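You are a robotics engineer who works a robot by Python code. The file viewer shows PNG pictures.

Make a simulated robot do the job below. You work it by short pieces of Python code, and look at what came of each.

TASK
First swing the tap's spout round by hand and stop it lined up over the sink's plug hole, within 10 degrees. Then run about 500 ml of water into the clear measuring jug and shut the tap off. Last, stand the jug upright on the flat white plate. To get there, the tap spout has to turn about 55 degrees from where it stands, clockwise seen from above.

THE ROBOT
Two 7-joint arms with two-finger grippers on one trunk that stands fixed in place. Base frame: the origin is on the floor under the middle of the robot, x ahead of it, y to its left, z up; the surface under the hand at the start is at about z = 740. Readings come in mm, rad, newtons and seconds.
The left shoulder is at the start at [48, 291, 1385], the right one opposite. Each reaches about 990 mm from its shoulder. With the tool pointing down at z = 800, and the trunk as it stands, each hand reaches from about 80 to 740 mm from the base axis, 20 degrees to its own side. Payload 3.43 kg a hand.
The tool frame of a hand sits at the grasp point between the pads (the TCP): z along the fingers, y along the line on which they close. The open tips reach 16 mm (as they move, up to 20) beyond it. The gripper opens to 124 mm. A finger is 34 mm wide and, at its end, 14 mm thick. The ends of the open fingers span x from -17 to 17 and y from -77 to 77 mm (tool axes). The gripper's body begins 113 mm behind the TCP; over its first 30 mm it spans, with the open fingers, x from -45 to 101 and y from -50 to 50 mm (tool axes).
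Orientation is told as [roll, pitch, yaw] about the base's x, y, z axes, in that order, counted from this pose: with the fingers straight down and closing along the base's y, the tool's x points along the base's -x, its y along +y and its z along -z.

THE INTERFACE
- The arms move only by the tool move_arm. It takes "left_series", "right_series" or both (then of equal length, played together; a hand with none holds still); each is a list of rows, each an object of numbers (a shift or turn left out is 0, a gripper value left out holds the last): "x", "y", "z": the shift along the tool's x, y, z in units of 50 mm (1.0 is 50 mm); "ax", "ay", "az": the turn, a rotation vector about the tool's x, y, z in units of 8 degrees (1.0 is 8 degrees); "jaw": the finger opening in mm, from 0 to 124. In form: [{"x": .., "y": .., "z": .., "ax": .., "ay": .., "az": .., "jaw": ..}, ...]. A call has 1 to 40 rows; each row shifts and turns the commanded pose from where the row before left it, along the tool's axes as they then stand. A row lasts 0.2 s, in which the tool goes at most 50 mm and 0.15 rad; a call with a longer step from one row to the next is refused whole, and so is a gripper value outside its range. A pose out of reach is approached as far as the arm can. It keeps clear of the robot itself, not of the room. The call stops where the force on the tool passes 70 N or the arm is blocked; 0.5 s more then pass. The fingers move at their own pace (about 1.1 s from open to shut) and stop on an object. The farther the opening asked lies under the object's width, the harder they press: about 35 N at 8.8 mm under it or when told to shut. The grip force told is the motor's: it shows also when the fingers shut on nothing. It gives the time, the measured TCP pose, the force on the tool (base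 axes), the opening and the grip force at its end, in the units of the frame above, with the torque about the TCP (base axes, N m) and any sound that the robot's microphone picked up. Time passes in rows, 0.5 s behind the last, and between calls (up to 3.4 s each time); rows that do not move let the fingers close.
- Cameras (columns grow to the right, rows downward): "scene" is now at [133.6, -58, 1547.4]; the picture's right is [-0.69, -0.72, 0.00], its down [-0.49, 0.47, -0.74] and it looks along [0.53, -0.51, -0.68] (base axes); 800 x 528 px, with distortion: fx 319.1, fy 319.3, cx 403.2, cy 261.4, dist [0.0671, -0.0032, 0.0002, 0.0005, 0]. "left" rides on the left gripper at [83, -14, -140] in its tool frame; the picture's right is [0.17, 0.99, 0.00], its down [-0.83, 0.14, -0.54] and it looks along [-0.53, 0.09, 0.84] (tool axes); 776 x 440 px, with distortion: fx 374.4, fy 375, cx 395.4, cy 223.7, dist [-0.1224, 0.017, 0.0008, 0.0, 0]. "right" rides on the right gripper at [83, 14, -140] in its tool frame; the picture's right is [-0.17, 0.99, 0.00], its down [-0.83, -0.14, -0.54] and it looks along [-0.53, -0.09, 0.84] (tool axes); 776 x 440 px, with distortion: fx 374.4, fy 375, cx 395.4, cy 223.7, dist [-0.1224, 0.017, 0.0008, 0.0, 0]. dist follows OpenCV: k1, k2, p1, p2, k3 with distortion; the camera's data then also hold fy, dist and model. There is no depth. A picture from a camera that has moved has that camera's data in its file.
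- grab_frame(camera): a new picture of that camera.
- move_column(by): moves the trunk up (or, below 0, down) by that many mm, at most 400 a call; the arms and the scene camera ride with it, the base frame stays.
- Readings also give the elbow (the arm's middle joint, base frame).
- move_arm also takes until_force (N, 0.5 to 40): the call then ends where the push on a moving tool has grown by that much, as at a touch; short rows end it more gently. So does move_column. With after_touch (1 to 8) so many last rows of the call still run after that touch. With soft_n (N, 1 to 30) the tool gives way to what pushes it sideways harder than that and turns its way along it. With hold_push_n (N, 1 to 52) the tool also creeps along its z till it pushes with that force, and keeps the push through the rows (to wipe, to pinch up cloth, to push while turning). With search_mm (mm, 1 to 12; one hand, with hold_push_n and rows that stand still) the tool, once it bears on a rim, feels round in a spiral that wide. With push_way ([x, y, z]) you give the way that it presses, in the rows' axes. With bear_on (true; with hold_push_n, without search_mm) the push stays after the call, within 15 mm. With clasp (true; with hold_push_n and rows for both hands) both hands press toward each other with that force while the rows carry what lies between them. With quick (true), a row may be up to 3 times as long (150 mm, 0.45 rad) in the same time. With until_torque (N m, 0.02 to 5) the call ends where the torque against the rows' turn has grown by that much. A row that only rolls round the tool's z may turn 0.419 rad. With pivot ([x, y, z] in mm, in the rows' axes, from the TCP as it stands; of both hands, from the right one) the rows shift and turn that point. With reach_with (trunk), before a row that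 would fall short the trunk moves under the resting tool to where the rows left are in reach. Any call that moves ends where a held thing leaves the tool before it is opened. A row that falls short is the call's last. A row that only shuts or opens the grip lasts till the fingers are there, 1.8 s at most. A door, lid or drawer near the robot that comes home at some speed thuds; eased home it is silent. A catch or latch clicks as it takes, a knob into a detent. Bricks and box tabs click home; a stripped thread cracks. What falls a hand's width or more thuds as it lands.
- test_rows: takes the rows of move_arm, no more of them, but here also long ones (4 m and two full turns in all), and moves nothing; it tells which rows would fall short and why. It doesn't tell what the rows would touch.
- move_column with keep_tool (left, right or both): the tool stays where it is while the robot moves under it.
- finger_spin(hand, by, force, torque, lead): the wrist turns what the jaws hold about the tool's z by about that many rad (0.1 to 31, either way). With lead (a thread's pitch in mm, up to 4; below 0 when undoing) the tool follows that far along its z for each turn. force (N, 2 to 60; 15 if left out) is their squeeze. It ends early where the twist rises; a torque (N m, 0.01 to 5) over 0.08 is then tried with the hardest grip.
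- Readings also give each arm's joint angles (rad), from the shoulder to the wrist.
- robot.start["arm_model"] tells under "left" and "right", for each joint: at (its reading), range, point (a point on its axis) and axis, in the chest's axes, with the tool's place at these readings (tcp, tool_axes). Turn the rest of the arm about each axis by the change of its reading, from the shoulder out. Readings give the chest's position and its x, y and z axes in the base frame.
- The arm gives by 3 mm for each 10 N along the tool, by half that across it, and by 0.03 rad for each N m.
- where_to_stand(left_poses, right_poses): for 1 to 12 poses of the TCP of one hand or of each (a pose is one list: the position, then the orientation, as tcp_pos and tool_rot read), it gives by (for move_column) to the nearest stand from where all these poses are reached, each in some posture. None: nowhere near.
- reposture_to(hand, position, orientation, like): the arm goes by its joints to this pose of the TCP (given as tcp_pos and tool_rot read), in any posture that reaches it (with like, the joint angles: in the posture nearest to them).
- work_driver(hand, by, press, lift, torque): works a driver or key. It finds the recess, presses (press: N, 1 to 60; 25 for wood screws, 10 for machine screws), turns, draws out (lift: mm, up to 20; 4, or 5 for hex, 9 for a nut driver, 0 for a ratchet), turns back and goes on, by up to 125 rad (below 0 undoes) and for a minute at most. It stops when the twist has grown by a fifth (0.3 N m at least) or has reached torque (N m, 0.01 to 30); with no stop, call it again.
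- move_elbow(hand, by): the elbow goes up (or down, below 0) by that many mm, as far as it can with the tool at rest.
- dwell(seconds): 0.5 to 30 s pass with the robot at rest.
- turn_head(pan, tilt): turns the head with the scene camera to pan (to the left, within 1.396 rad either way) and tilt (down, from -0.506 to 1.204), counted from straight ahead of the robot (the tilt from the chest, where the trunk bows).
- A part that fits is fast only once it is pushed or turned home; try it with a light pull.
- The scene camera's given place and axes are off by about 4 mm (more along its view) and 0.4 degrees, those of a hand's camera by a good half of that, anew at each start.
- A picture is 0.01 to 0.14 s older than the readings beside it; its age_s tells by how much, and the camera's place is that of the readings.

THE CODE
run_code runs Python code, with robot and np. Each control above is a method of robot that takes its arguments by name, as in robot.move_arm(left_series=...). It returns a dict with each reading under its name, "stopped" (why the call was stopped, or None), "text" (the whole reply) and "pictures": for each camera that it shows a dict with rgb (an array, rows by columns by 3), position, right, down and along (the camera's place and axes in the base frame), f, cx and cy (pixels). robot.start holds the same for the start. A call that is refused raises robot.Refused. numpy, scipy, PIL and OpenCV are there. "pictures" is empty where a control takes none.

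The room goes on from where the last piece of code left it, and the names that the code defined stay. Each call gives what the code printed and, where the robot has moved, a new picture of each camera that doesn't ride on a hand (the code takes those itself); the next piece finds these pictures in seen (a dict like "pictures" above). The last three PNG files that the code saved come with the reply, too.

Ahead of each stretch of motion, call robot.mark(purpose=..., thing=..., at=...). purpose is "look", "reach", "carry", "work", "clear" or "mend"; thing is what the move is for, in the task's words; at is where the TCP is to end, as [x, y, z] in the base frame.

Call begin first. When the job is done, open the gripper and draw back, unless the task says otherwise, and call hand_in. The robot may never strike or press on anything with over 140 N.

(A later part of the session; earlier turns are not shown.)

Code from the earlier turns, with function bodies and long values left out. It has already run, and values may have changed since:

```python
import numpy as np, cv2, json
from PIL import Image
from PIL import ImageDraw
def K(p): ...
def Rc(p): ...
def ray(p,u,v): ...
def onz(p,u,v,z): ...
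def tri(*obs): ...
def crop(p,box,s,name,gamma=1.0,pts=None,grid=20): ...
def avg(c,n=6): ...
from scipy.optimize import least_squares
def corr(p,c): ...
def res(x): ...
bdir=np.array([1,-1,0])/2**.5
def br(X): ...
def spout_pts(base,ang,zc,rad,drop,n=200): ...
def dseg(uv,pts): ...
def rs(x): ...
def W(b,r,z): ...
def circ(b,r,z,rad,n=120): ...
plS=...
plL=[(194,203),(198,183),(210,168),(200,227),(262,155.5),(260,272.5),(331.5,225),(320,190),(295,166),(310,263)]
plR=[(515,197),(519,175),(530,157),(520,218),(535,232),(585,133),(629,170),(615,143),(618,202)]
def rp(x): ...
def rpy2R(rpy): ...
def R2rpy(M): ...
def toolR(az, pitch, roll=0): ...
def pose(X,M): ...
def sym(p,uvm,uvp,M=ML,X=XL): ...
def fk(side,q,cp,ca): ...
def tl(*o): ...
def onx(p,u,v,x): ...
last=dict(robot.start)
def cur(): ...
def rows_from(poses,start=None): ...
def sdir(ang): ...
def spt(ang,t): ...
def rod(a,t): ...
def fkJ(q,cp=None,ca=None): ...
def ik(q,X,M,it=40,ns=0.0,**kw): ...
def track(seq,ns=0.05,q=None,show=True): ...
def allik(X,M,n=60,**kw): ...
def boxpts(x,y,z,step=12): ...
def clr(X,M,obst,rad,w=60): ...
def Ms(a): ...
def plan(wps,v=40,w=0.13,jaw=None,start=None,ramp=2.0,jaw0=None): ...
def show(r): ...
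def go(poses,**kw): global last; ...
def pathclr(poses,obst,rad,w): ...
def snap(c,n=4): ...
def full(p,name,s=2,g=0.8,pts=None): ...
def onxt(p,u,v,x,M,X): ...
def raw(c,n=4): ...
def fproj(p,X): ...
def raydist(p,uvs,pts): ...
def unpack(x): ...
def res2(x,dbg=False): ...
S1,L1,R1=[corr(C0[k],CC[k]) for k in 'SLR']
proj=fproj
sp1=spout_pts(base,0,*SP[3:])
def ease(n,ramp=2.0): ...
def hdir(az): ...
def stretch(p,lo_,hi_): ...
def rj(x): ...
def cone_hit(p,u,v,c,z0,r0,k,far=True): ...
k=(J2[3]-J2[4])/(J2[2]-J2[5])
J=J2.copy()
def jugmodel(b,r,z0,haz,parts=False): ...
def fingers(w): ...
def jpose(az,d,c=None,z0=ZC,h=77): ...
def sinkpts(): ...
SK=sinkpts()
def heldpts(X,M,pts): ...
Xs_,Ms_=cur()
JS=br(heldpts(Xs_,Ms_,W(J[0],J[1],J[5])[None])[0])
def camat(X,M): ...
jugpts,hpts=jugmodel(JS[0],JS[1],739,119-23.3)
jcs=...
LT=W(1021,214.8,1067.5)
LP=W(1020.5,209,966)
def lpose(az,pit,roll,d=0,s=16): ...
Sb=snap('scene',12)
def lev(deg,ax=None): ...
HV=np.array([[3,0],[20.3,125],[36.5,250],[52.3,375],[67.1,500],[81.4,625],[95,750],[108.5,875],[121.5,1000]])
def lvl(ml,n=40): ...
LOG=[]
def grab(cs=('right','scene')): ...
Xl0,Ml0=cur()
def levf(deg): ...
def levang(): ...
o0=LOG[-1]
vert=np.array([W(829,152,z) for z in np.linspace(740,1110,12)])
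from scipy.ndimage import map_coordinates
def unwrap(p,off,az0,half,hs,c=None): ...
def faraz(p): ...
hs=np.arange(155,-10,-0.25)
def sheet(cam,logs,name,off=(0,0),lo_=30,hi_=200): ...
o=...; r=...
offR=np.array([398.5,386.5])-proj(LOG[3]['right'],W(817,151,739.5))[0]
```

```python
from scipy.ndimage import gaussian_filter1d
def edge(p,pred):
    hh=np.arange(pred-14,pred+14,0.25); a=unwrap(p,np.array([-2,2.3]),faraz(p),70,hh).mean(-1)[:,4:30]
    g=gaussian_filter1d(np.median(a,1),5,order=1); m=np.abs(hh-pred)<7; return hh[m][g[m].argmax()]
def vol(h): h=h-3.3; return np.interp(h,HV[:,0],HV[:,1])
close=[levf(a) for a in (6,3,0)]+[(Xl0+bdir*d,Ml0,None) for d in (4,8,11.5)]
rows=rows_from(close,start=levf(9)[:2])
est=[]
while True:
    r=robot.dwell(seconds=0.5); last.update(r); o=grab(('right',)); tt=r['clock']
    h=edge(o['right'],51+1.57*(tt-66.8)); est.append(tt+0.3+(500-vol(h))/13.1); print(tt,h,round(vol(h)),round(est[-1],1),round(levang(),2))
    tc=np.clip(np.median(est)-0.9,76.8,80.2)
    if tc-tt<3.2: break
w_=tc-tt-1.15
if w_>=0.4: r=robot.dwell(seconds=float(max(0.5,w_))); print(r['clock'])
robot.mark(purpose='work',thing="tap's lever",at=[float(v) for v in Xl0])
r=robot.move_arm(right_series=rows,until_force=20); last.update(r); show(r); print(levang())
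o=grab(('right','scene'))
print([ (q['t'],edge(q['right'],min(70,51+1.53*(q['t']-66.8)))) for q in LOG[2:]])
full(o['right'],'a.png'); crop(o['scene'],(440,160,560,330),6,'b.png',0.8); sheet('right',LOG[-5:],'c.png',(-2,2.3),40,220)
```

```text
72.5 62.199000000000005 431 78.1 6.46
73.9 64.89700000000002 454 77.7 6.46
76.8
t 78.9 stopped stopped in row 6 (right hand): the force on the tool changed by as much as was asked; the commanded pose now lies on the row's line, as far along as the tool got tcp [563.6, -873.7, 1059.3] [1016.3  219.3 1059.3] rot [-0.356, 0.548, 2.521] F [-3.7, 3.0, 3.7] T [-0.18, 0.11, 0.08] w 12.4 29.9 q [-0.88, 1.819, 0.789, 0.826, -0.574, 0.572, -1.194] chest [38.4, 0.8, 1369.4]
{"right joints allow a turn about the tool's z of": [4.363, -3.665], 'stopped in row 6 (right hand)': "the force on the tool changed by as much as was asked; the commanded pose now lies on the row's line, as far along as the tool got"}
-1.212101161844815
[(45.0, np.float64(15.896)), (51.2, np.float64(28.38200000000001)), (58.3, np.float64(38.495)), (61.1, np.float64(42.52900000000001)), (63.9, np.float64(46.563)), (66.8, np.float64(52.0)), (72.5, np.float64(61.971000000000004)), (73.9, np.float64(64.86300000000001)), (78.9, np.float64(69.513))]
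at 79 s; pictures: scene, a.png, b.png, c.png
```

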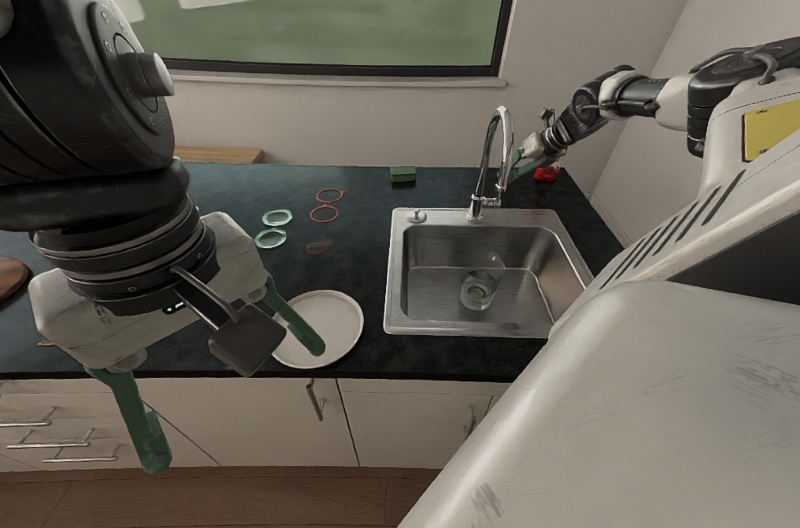

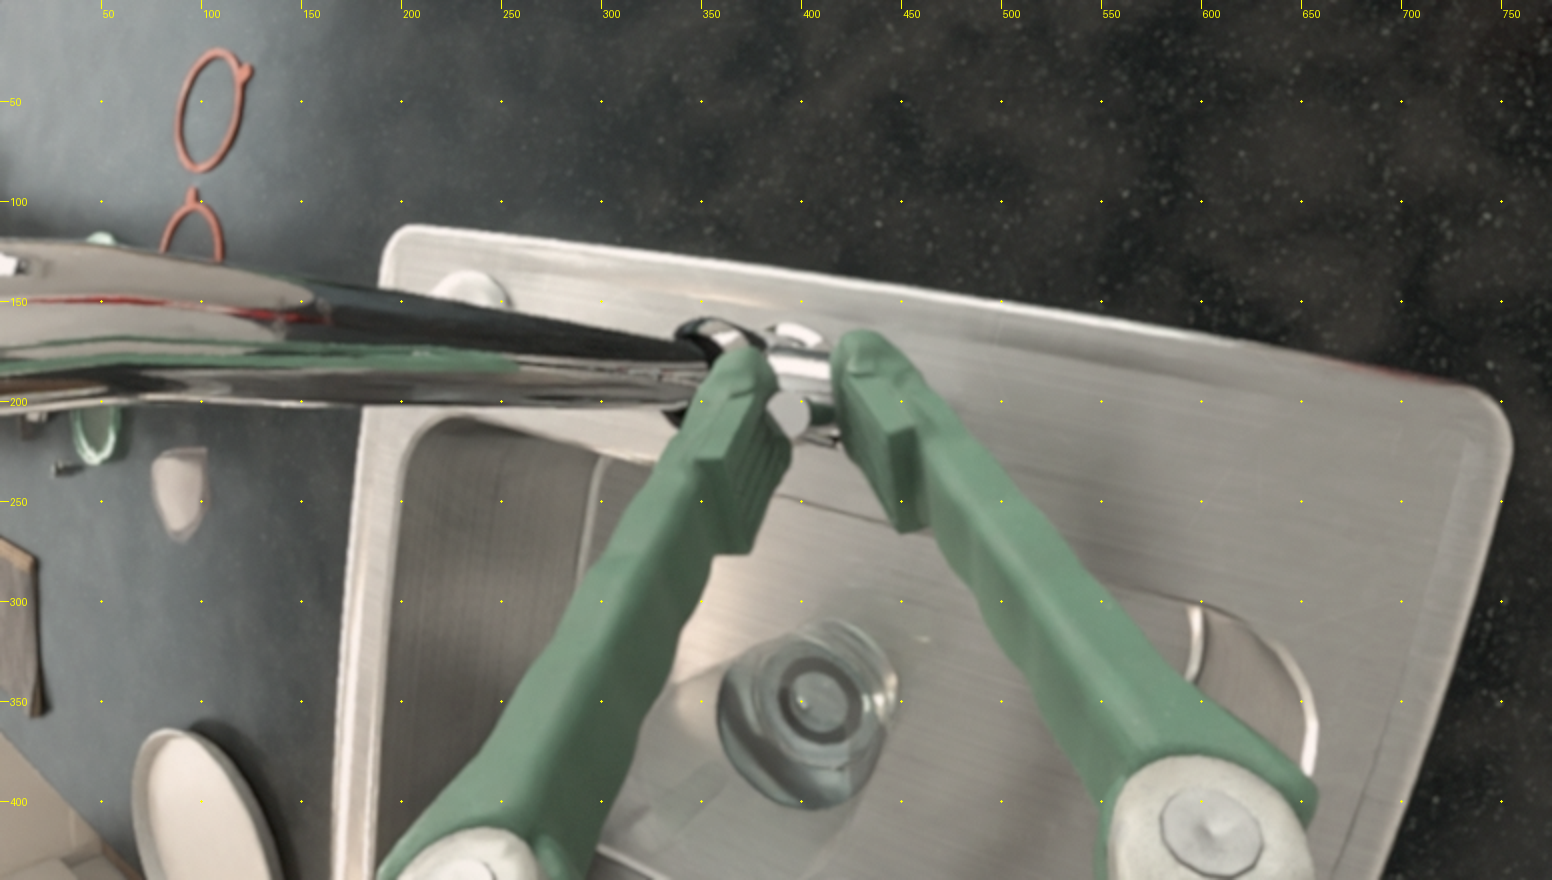

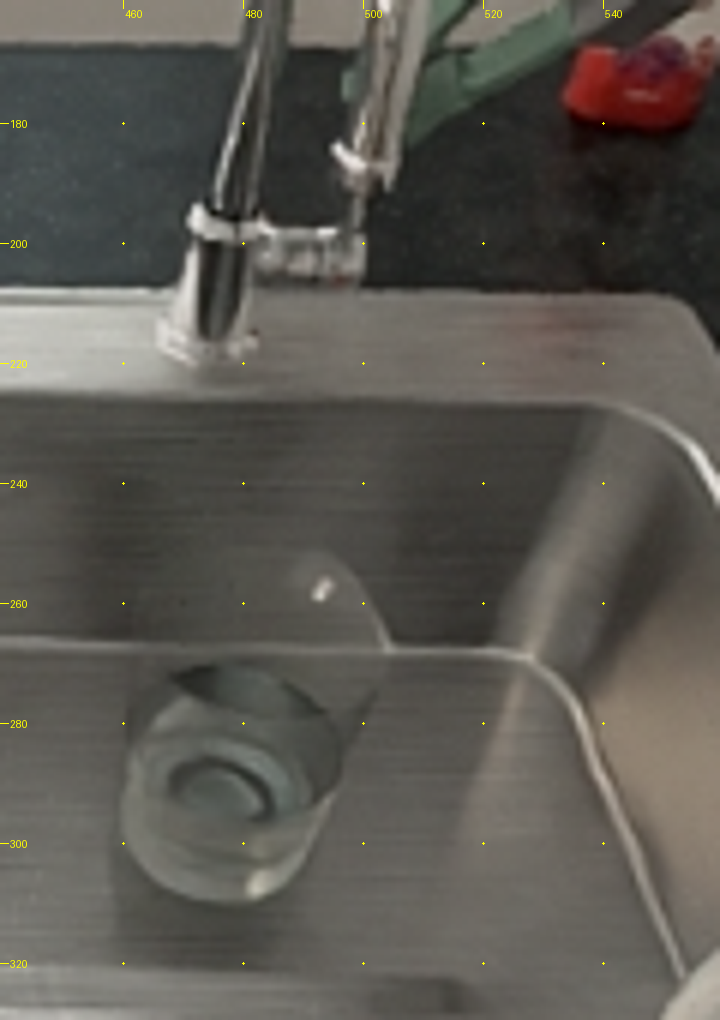

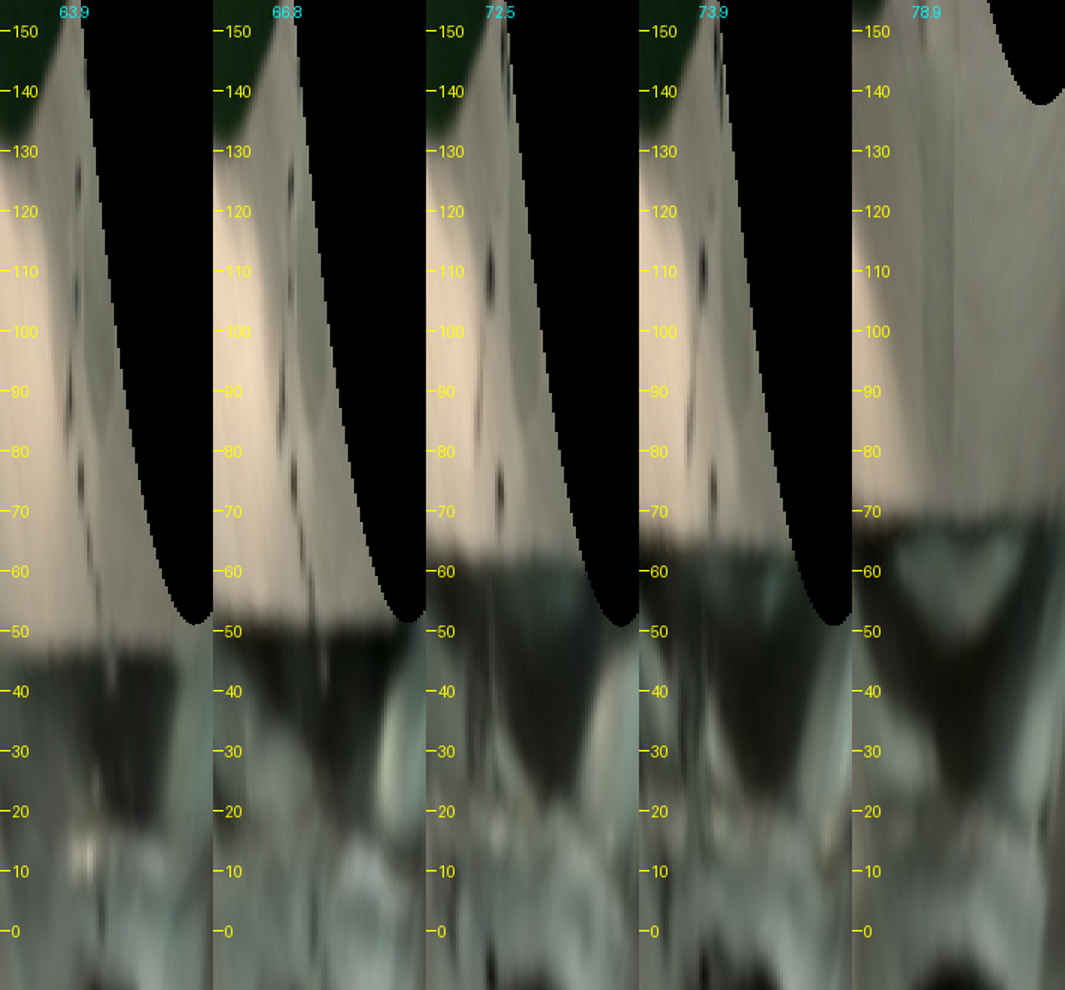

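```python
S14=snap('scene',10); R14=snap('right',6)
sheet('scene',[{'scene':Sb,'t':'empty'},{'scene':S14,'t':'now'}],'a.png',(0,0),30,140)
def rp(x):
    top=circ(*x); return np.r_[dseg(proj(S1,top),plS),dseg(proj(L1,top),plL),dseg(proj(R1,top),plR)]
sp=least_squares(rp,[590,-270,925,105]); PL=sp.x; print('plate',PL,np.abs(sp.fun).max())
Xc,Mc=cur(); azs=-5.3
def jpose0(az,d,c,z0,h=77,p=52):
    M=toolR(az,p,0); return (W(c[0],c[1],z0+h)-21*hdir(az)-d*M[:,2],M)
JC=(819,152)
print(br(Xs_),br(jpose0(azs,0,JC,739.5)[0]))
X1=Xc-35*Mc[:,2]
p1=[(Xc,Mc,36)]+plan([(X1,Mc)],v=20,ramp=0,jaw=36)
for p_ in [52,55]:
    wj=[(W(900,275,1070),toolR(-2,52,18)),(W(775,245,970),toolR(azs,p_,4)),jpose0(azs,100,JC,739.5,p=p_),jpose0(azs,60,JC,739.5,p=p_)]
    p2=plan(wj,v=42,start=(X1,Mc),jaw=124); p3=plan([jpose0(azs,0,JC,739.5,p=p_)],v=20,start=p2[-1][:2])
    print(len(p2),pathclr(p2[3:],sp1,12,124),pathclr(p2[:3],sp1,12,36),pathclr(p2,SK,0,124),pathclr(p2+p3,jugpts,0,124),pathclr(p2+p3,hpts,6,124))
    print(robot.test_rows(right_series=rows_from(p1+p2+p3))['text'])
    wc=[jpose0(azs,0,(812,145),775,p=p_),jpose0(azs,0,(765,80),880,p=p_),jpose0(0,0,(725,5),945,p=p_),jpose0(12,0,(590,-240),955,p=p_),jpose0(12,0,PL[:2],935,p=p_),jpose0(12,0,PL[:2],910,p=p_)]
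    print(robot.test_rows(right_series=rows_from(p1+p2+p3+wc))['text'])
    pc=plan(wc,v=25,start=p3[-1][:2]); print(len(pc),pathclr(pc,sp1,12,115),pathclr(pc,SK,0,115))
```

```text
plate [ 573.949 -266.953  923.314  106.296] 1.72520001993859
[803.1 163.9 816.7] [802.8 165.4 816.5]
12 [88 61] [90 41] [69 82] [20  3] [51  9]
every row is in reach
every row is in reach
27 [37 97] [78 51]
12 [77 61] [90 41] [77 81] [19  3] [48  9]
every row is in reach
every row is in reach
27 [31 95] [83 51]
at 79 s; pictures: scene, a.png
```

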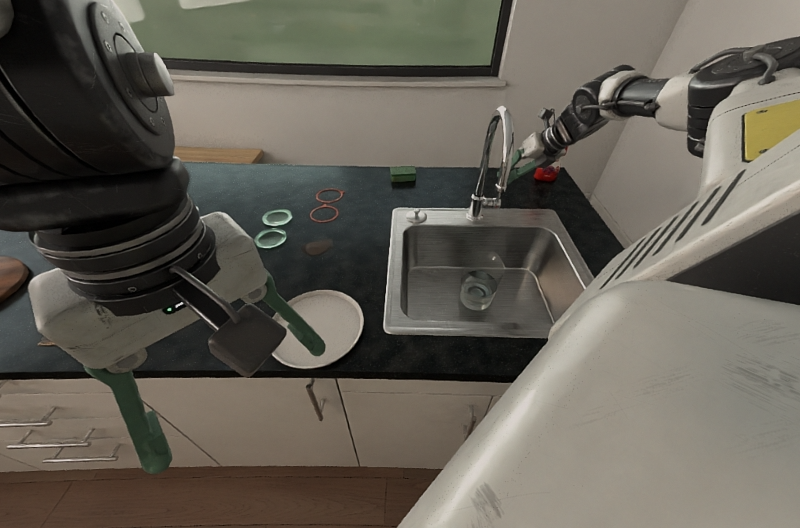

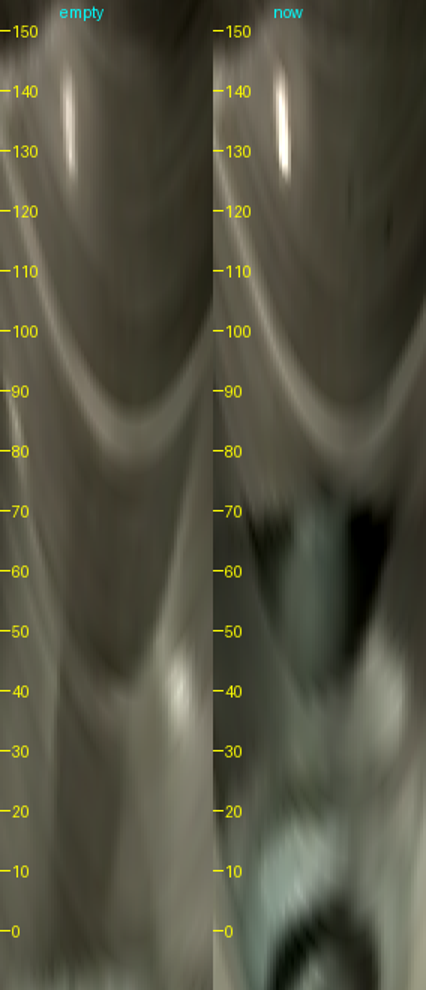

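```python
p_=54
p1=[(Xc,Mc,40)]+plan([(X1,Mc)],v=20,ramp=0,jaw=40)
robot.mark(purpose='clear',thing="tap's lever",at=[float(v) for v in X1])
r=go(p1); R15=snap('right',4); crop(R15,(300,110,500,260),6,'b.png',0.9,pts=proj(R15,np.vstack([LT,LP])))
wj=[(W(900,275,1070),toolR(-2,52,18)),(W(775,245,970),toolR(azs,p_,4)),jpose0(azs,100,JC,739.5,p=p_),jpose0(azs,60,JC,739.5,p=p_)]
p2=plan(wj,v=42,jaw=124); p2=[(a,b,40 if i<3 else 124) for i,(a,b,c) in enumerate(p2)]
tr=robot.test_rows(right_series=rows_from(p2))['text']; print(tr)
if 'every' in tr:
    robot.mark(purpose='reach',thing="clear measuring jug",at=[float(v) for v in jpose0(azs,0,JC,739.5,p=p_)[0]])
    r=go(p2+[p2[-1]]*4); F0=r['right_mean force']
    R16=snap('right',8); full(R16,'a.png',pts=proj(R16,np.vstack([jcs[::2],hpts[50:100:4]])))
    print(robot.test_rows(right_series=rows_from(plan([jpose0(azs,0,JC,739.5,p=p_)],v=20)))['text'])
```

```text
t 81.3 stopped None tcp [544.3, -876.4, 1086.3] [1004.6  234.8 1086.3] rot [-0.359, 0.553, 2.517] F [0.3, -0.5, -0.4] T [-0.01, -0.04, -0.03] w 40.5 0.0 q [-0.703, 1.758, 0.757, 0.881, -0.723, 0.522, -1.299] chest [38.4, 0.6, 1369.6]
{"right joints allow a turn about the tool's z of": [4.538, -3.84]}
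every row is in reach
t 84.6 stopped None tcp [416.7, -682.2, 864.3] [777.  187.7 864.3] rot [-0.004, 0.628, 3.04] F [-0.3, -0.1, 0.0] T [0.0, 0.03, 0.0] w 124.1 0.1 q [-0.281, 0.979, 0.469, 1.7, -0.71, -0.309, -1.979] chest [39.7, -0.5, 1368.6]
{'left_mean force': [0.08, 0.07, -0.06], 'right_mean force': [0.18, -0.01, 0.01], "right joints allow a turn about the tool's z of": [5.411, -1.396]}
every row is in reach
at 85 s; pictures: scene, b.png, a.png
```

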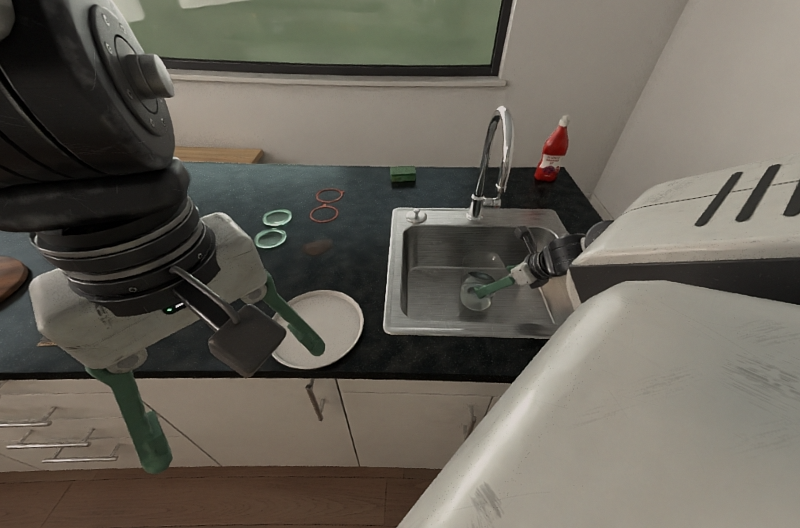

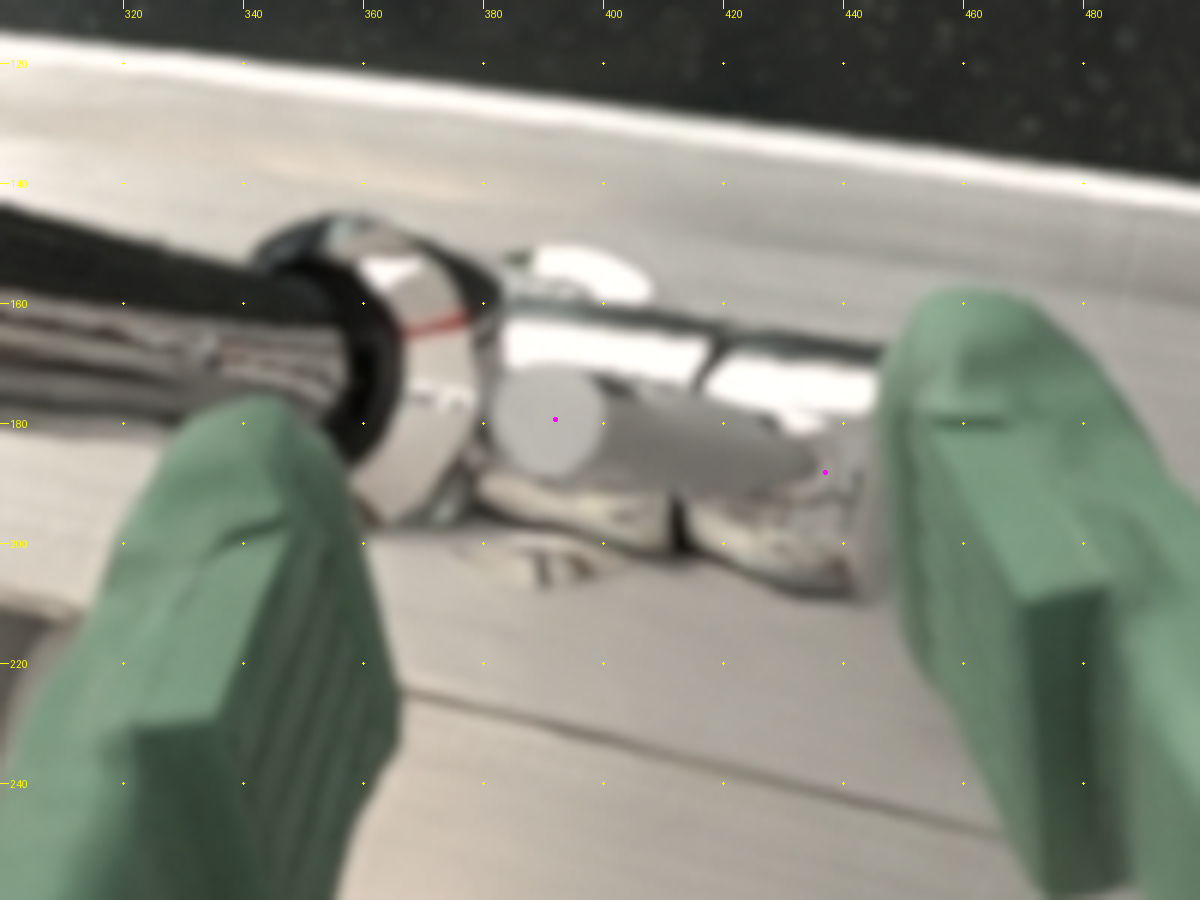

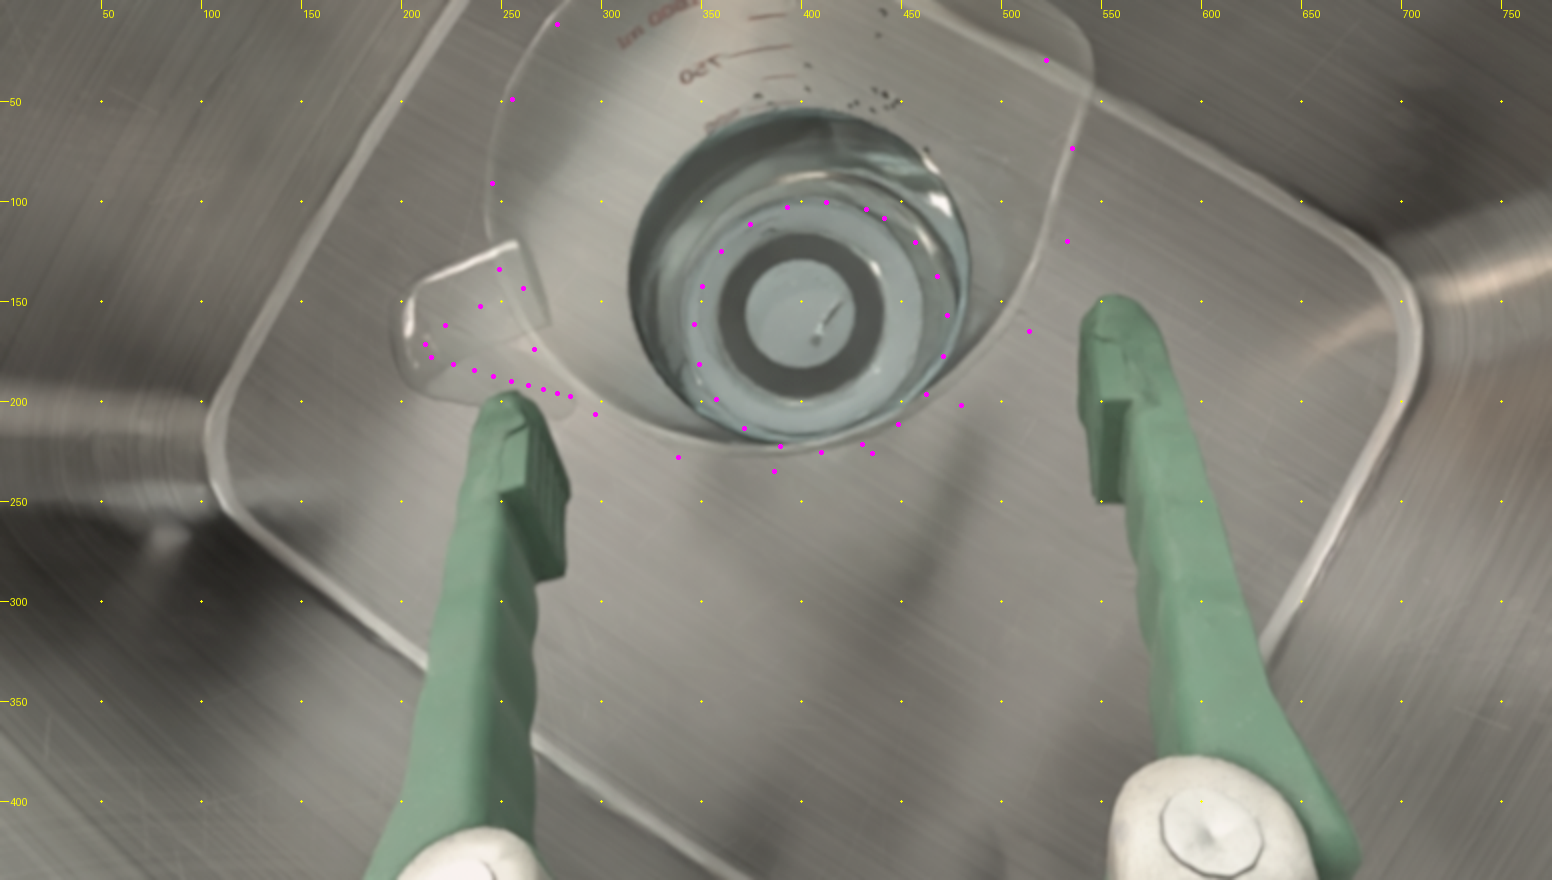

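```python
rim16=[(270,10),(252,42),(243,80),(242,108),(280,187),(310,208),(345,220),(385,224.5),(425,218.5),(465,200),(495,171),(513,143)]
sj=least_squares(lambda x:dseg(proj(R16,circ(x[0],x[1],886,x[2])),rim16),[822,150,60]); print(sj.x,sj.fun.round(1))
sj2=least_squares(lambda x:dseg(proj(camat(*cur()),circ(x[0],x[1],886,x[2])),rim16),[822,150,60]); print(sj2.x)
crop(R16,(230,0,560,240),4,'a.png',0.9,pts=proj(R16,circ(sj.x[0],sj.x[1],886,sj.x[2],40)))
crop(stretch(R16,60,180),(320,0,440,90),9,'b.png',1)
c=W(sj.x[0],sj.x[1],0)
for uv in [(388,7),(388,23),(390,37),(392,53.7)]: print(cone_hit(R16,*uv,c,739.5,J[4],k))
print(last['right_elbow'],fkJ(last['right_joint angles'])[3].round())
```

```text
[820.281 149.459  60.288] [0.5 0.2 0.7 0.2 0.5 0.2 1.3 0.3 0.9 1.6 0.3 1.1]
[821.023 149.308  60.427]
(np.float64(107.5), np.float64(-12.2))
(np.float64(94.0), np.float64(-10.5))
(np.float64(80.6), np.float64(-10.0))
(np.float64(62.5), np.float64(-9.0))
[-43.7, -617.6, 1184.8] [[  58. -216. 1361.]
 [  58. -292. 1361.]
 [  19. -387. 1310.]
 [ -41. -619. 1183.]
 [ 219. -686. 1118.]
 [ 274. -668. 1061.]
 [ 306. -672. 1017.]]
at 85 s; pictures: a.png, b.png
```

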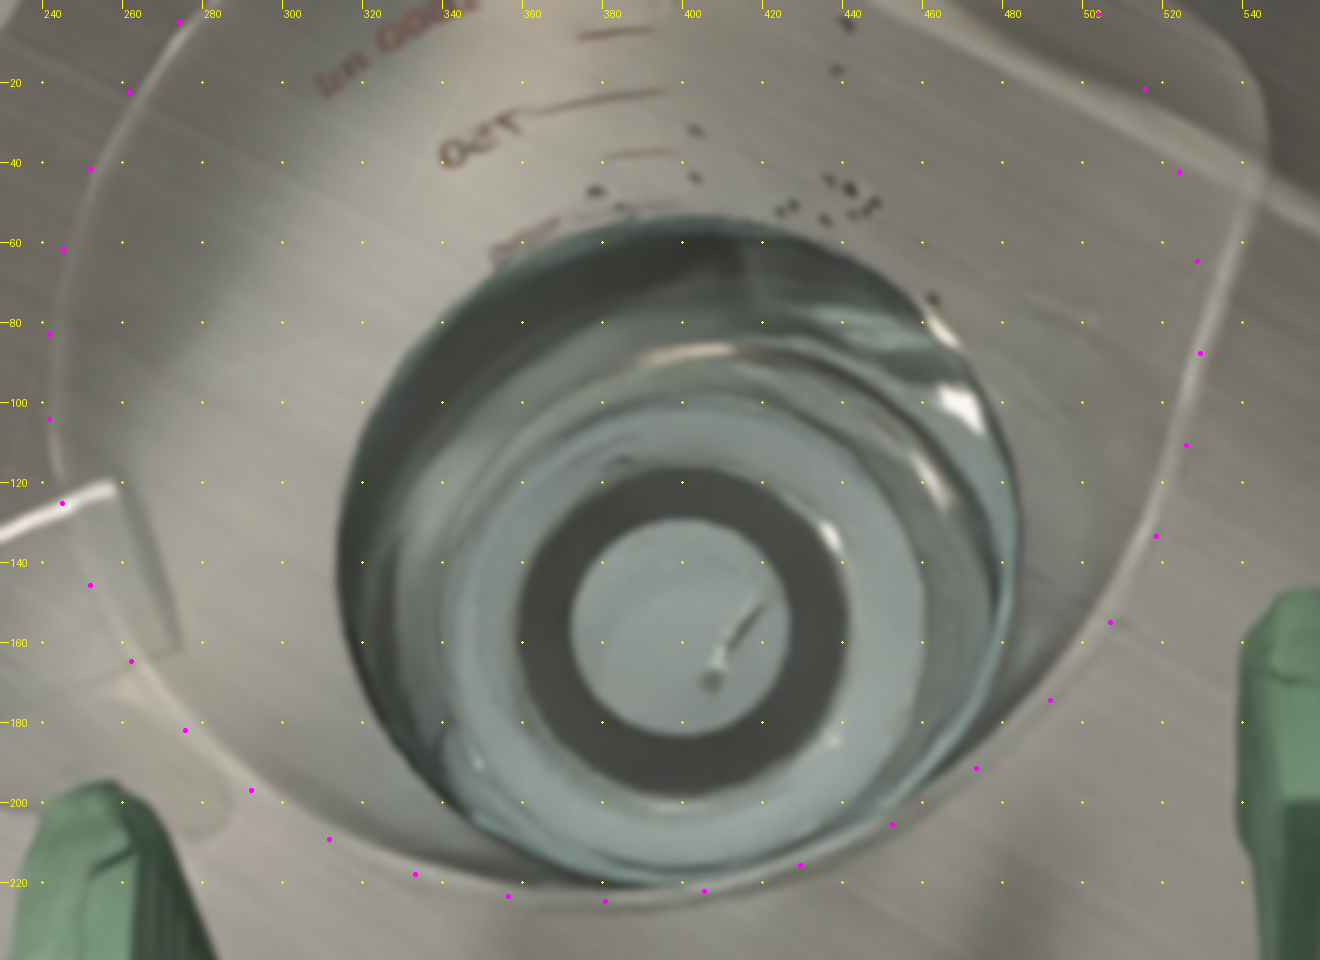

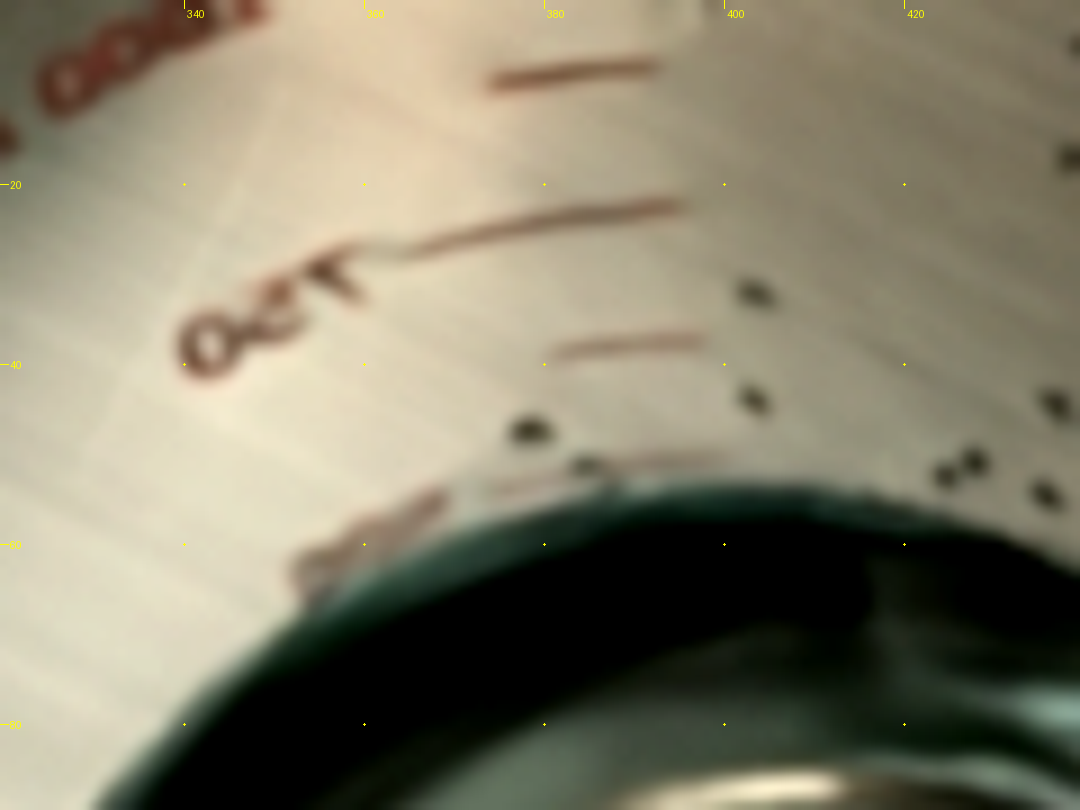

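```python
JC=(820.5,149.7)
p3=plan([jpose0(azs,35,JC,739.5,p=p_),jpose0(azs,0,JC,739.5,p=p_)],v=20)
r=go(p3+[(p3[-1][0],p3[-1][1],103)])
R17=snap('right',4); Xg7,Mg7=cur()
jcs=np.vstack([circ(JC[0],JC[1],886,60.3,40),circ(JC[0],JC[1],807,52,40)])
full(R17,'a.png',pts=proj(R17,jcs))
wc=[jpose0(azs,0,(818,147),762,p=p_),jpose0(azs,0,(765,80),875,p=p_),jpose0(0,0,(725,5),945,p=p_),jpose0(12,0,(590,-240),955,p=p_),jpose0(12,0,PL[:2],935,p=p_)]
pc=plan(wc,v=25); print(robot.test_rows(right_series=rows_from(pc+[jpose0(12,0,PL[:2],908,p=p_)]))['text'])
if 110<r['right_width']<120 and r['right_finger_force']>30:
    robot.mark(purpose='carry',thing="clear measuring jug",at=[float(v) for v in jpose0(12,0,PL[:2],914,p=p_)[0]])
    r=go(plan(wc[:1],v=10))
    r=robot.dwell(seconds=2.0); last.update(r); show(r)
    R18=snap('right',4); full(R18,'b.png',pts=proj(R18,heldpts(*cur(),jcs)))
```

```text
t 87.0 stopped None tcp [451.7, -682.7, 814.8] [802.1 163.3 814.8] rot [-0.003, 0.627, 3.05] F [1.5, -1.8, 0.1] T [0.13, 0.03, -0.05] w 114.1 34.8 q [-0.047, 0.969, 0.223, 1.518, -0.634, -0.291, -2.072] chest [39.5, -0.4, 1368.6]
{"right joints allow a turn about the tool's z of": [6.283, -1.222]}
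every row is in reach
t 88.4 stopped None tcp [454.2, -678.4, 839.6] [800.9 158.5 839.6] rot [0.001, 0.63, 3.051] F [0.8, 0.6, -6.5] T [-0.02, 0.08, 0.04] w 114.1 34.5 q [-0.084, 0.988, 0.284, 1.587, -0.679, -0.319, -2.025] chest [40.2, -1.0, 1368.4]
{"right joints allow a turn about the tool's z of": [6.283, -1.396]}
t 90.4 stopped None tcp [453.8, -678.4, 839.7] [800.6 158.8 839.7] rot [0.001, 0.63, 3.051] F [0.9, 0.3, -5.8] T [-0.02, 0.14, 0.01] w 114.1 33.9 q [-0.084, 0.986, 0.284, 1.587, -0.677, -0.319, -2.025] chest [39.2, -0.7, 1369.2]
{'left_mean force': [-0.04, 0.08, 0.02], 'right_mean force': [-0.1, 0.01, -6.36]}
at 90 s; pictures: scene, a.png, b.png
```

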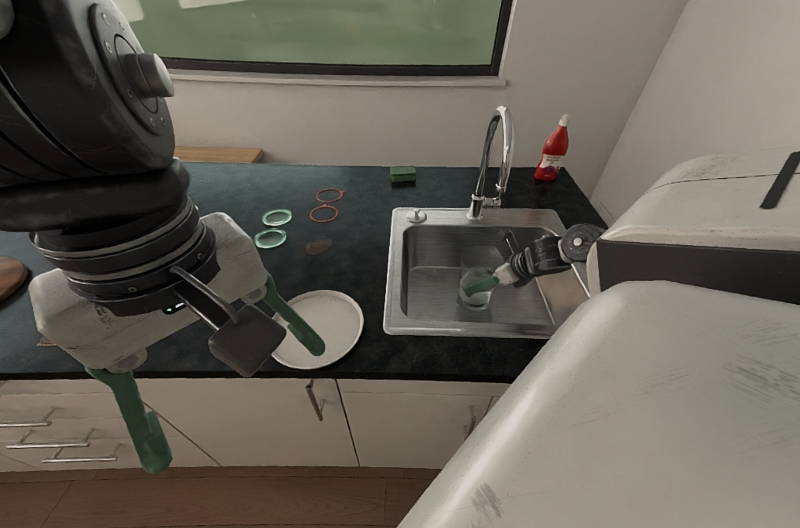

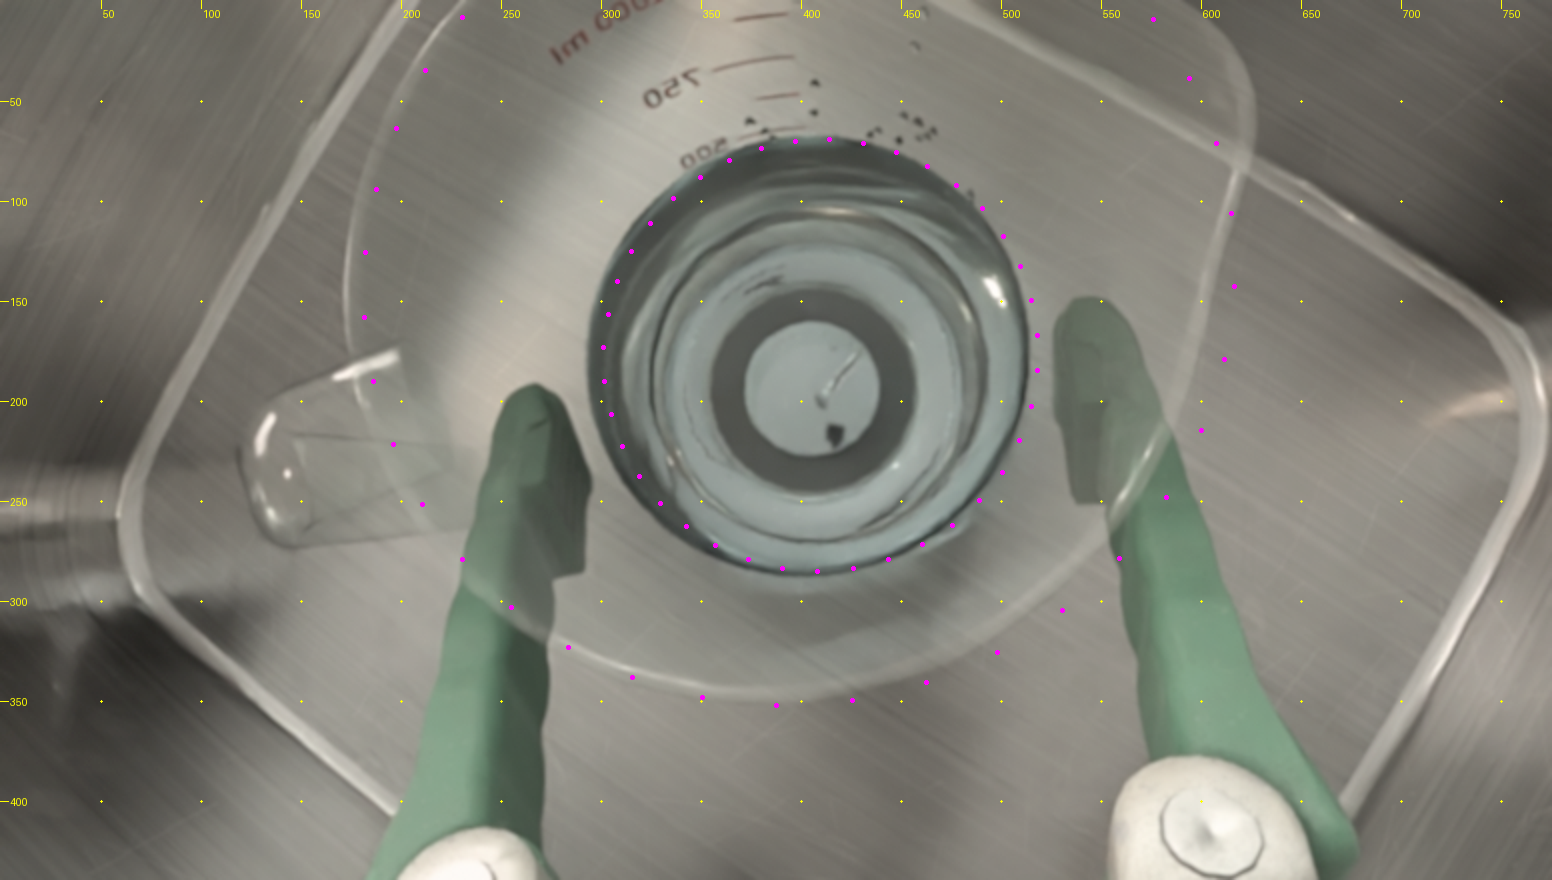

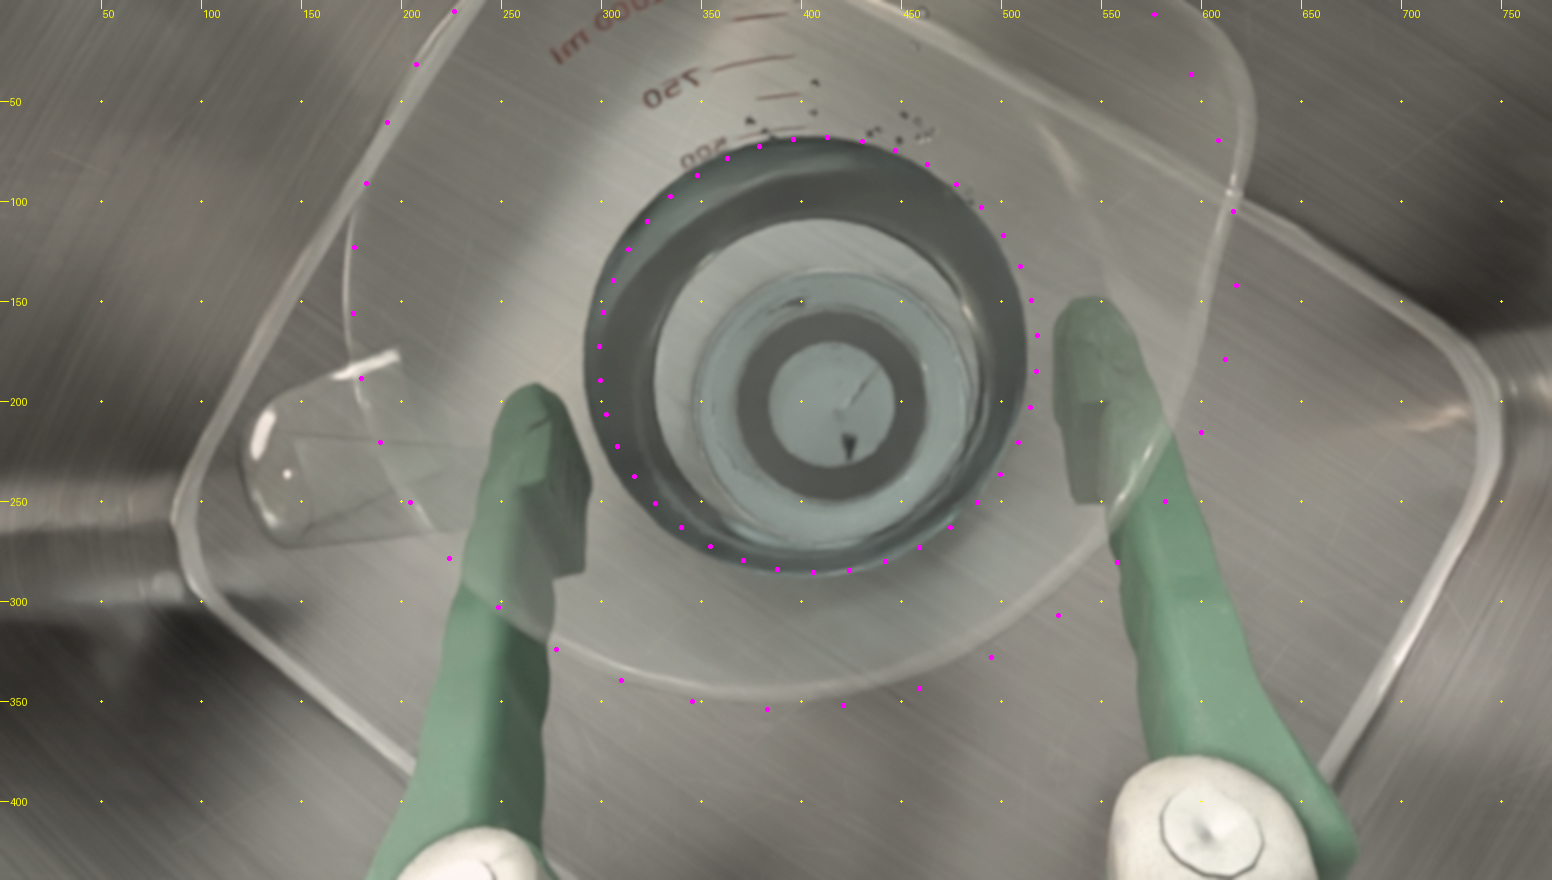

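```python
r=robot.dwell(seconds=6.0); last.update(r); show(r)
R18=snap('right',10)
crop(stretch(R18,50,180),(310,0,450,105),9,'a.png',1)
crop(stretch(R18,50,180),(250,250,520,370),5,'b.png',1)
```

```text
t 96.4 stopped None tcp [453.8, -678.4, 839.7] [800.6 158.8 839.7] rot [0.001, 0.63, 3.051] F [0.4, -0.1, -6.2] T [-0.01, 0.14, -0.01] w 114.1 34.5 q [-0.084, 0.986, 0.284, 1.587, -0.677, -0.319, -2.025] chest [39.2, -0.7, 1369.2]
{'left_mean force': [0.01, -0.08, -0.07], 'right_mean force': [0.06, -0.07, -6.41]}
at 96 s; pictures: scene, a.png, b.png
```

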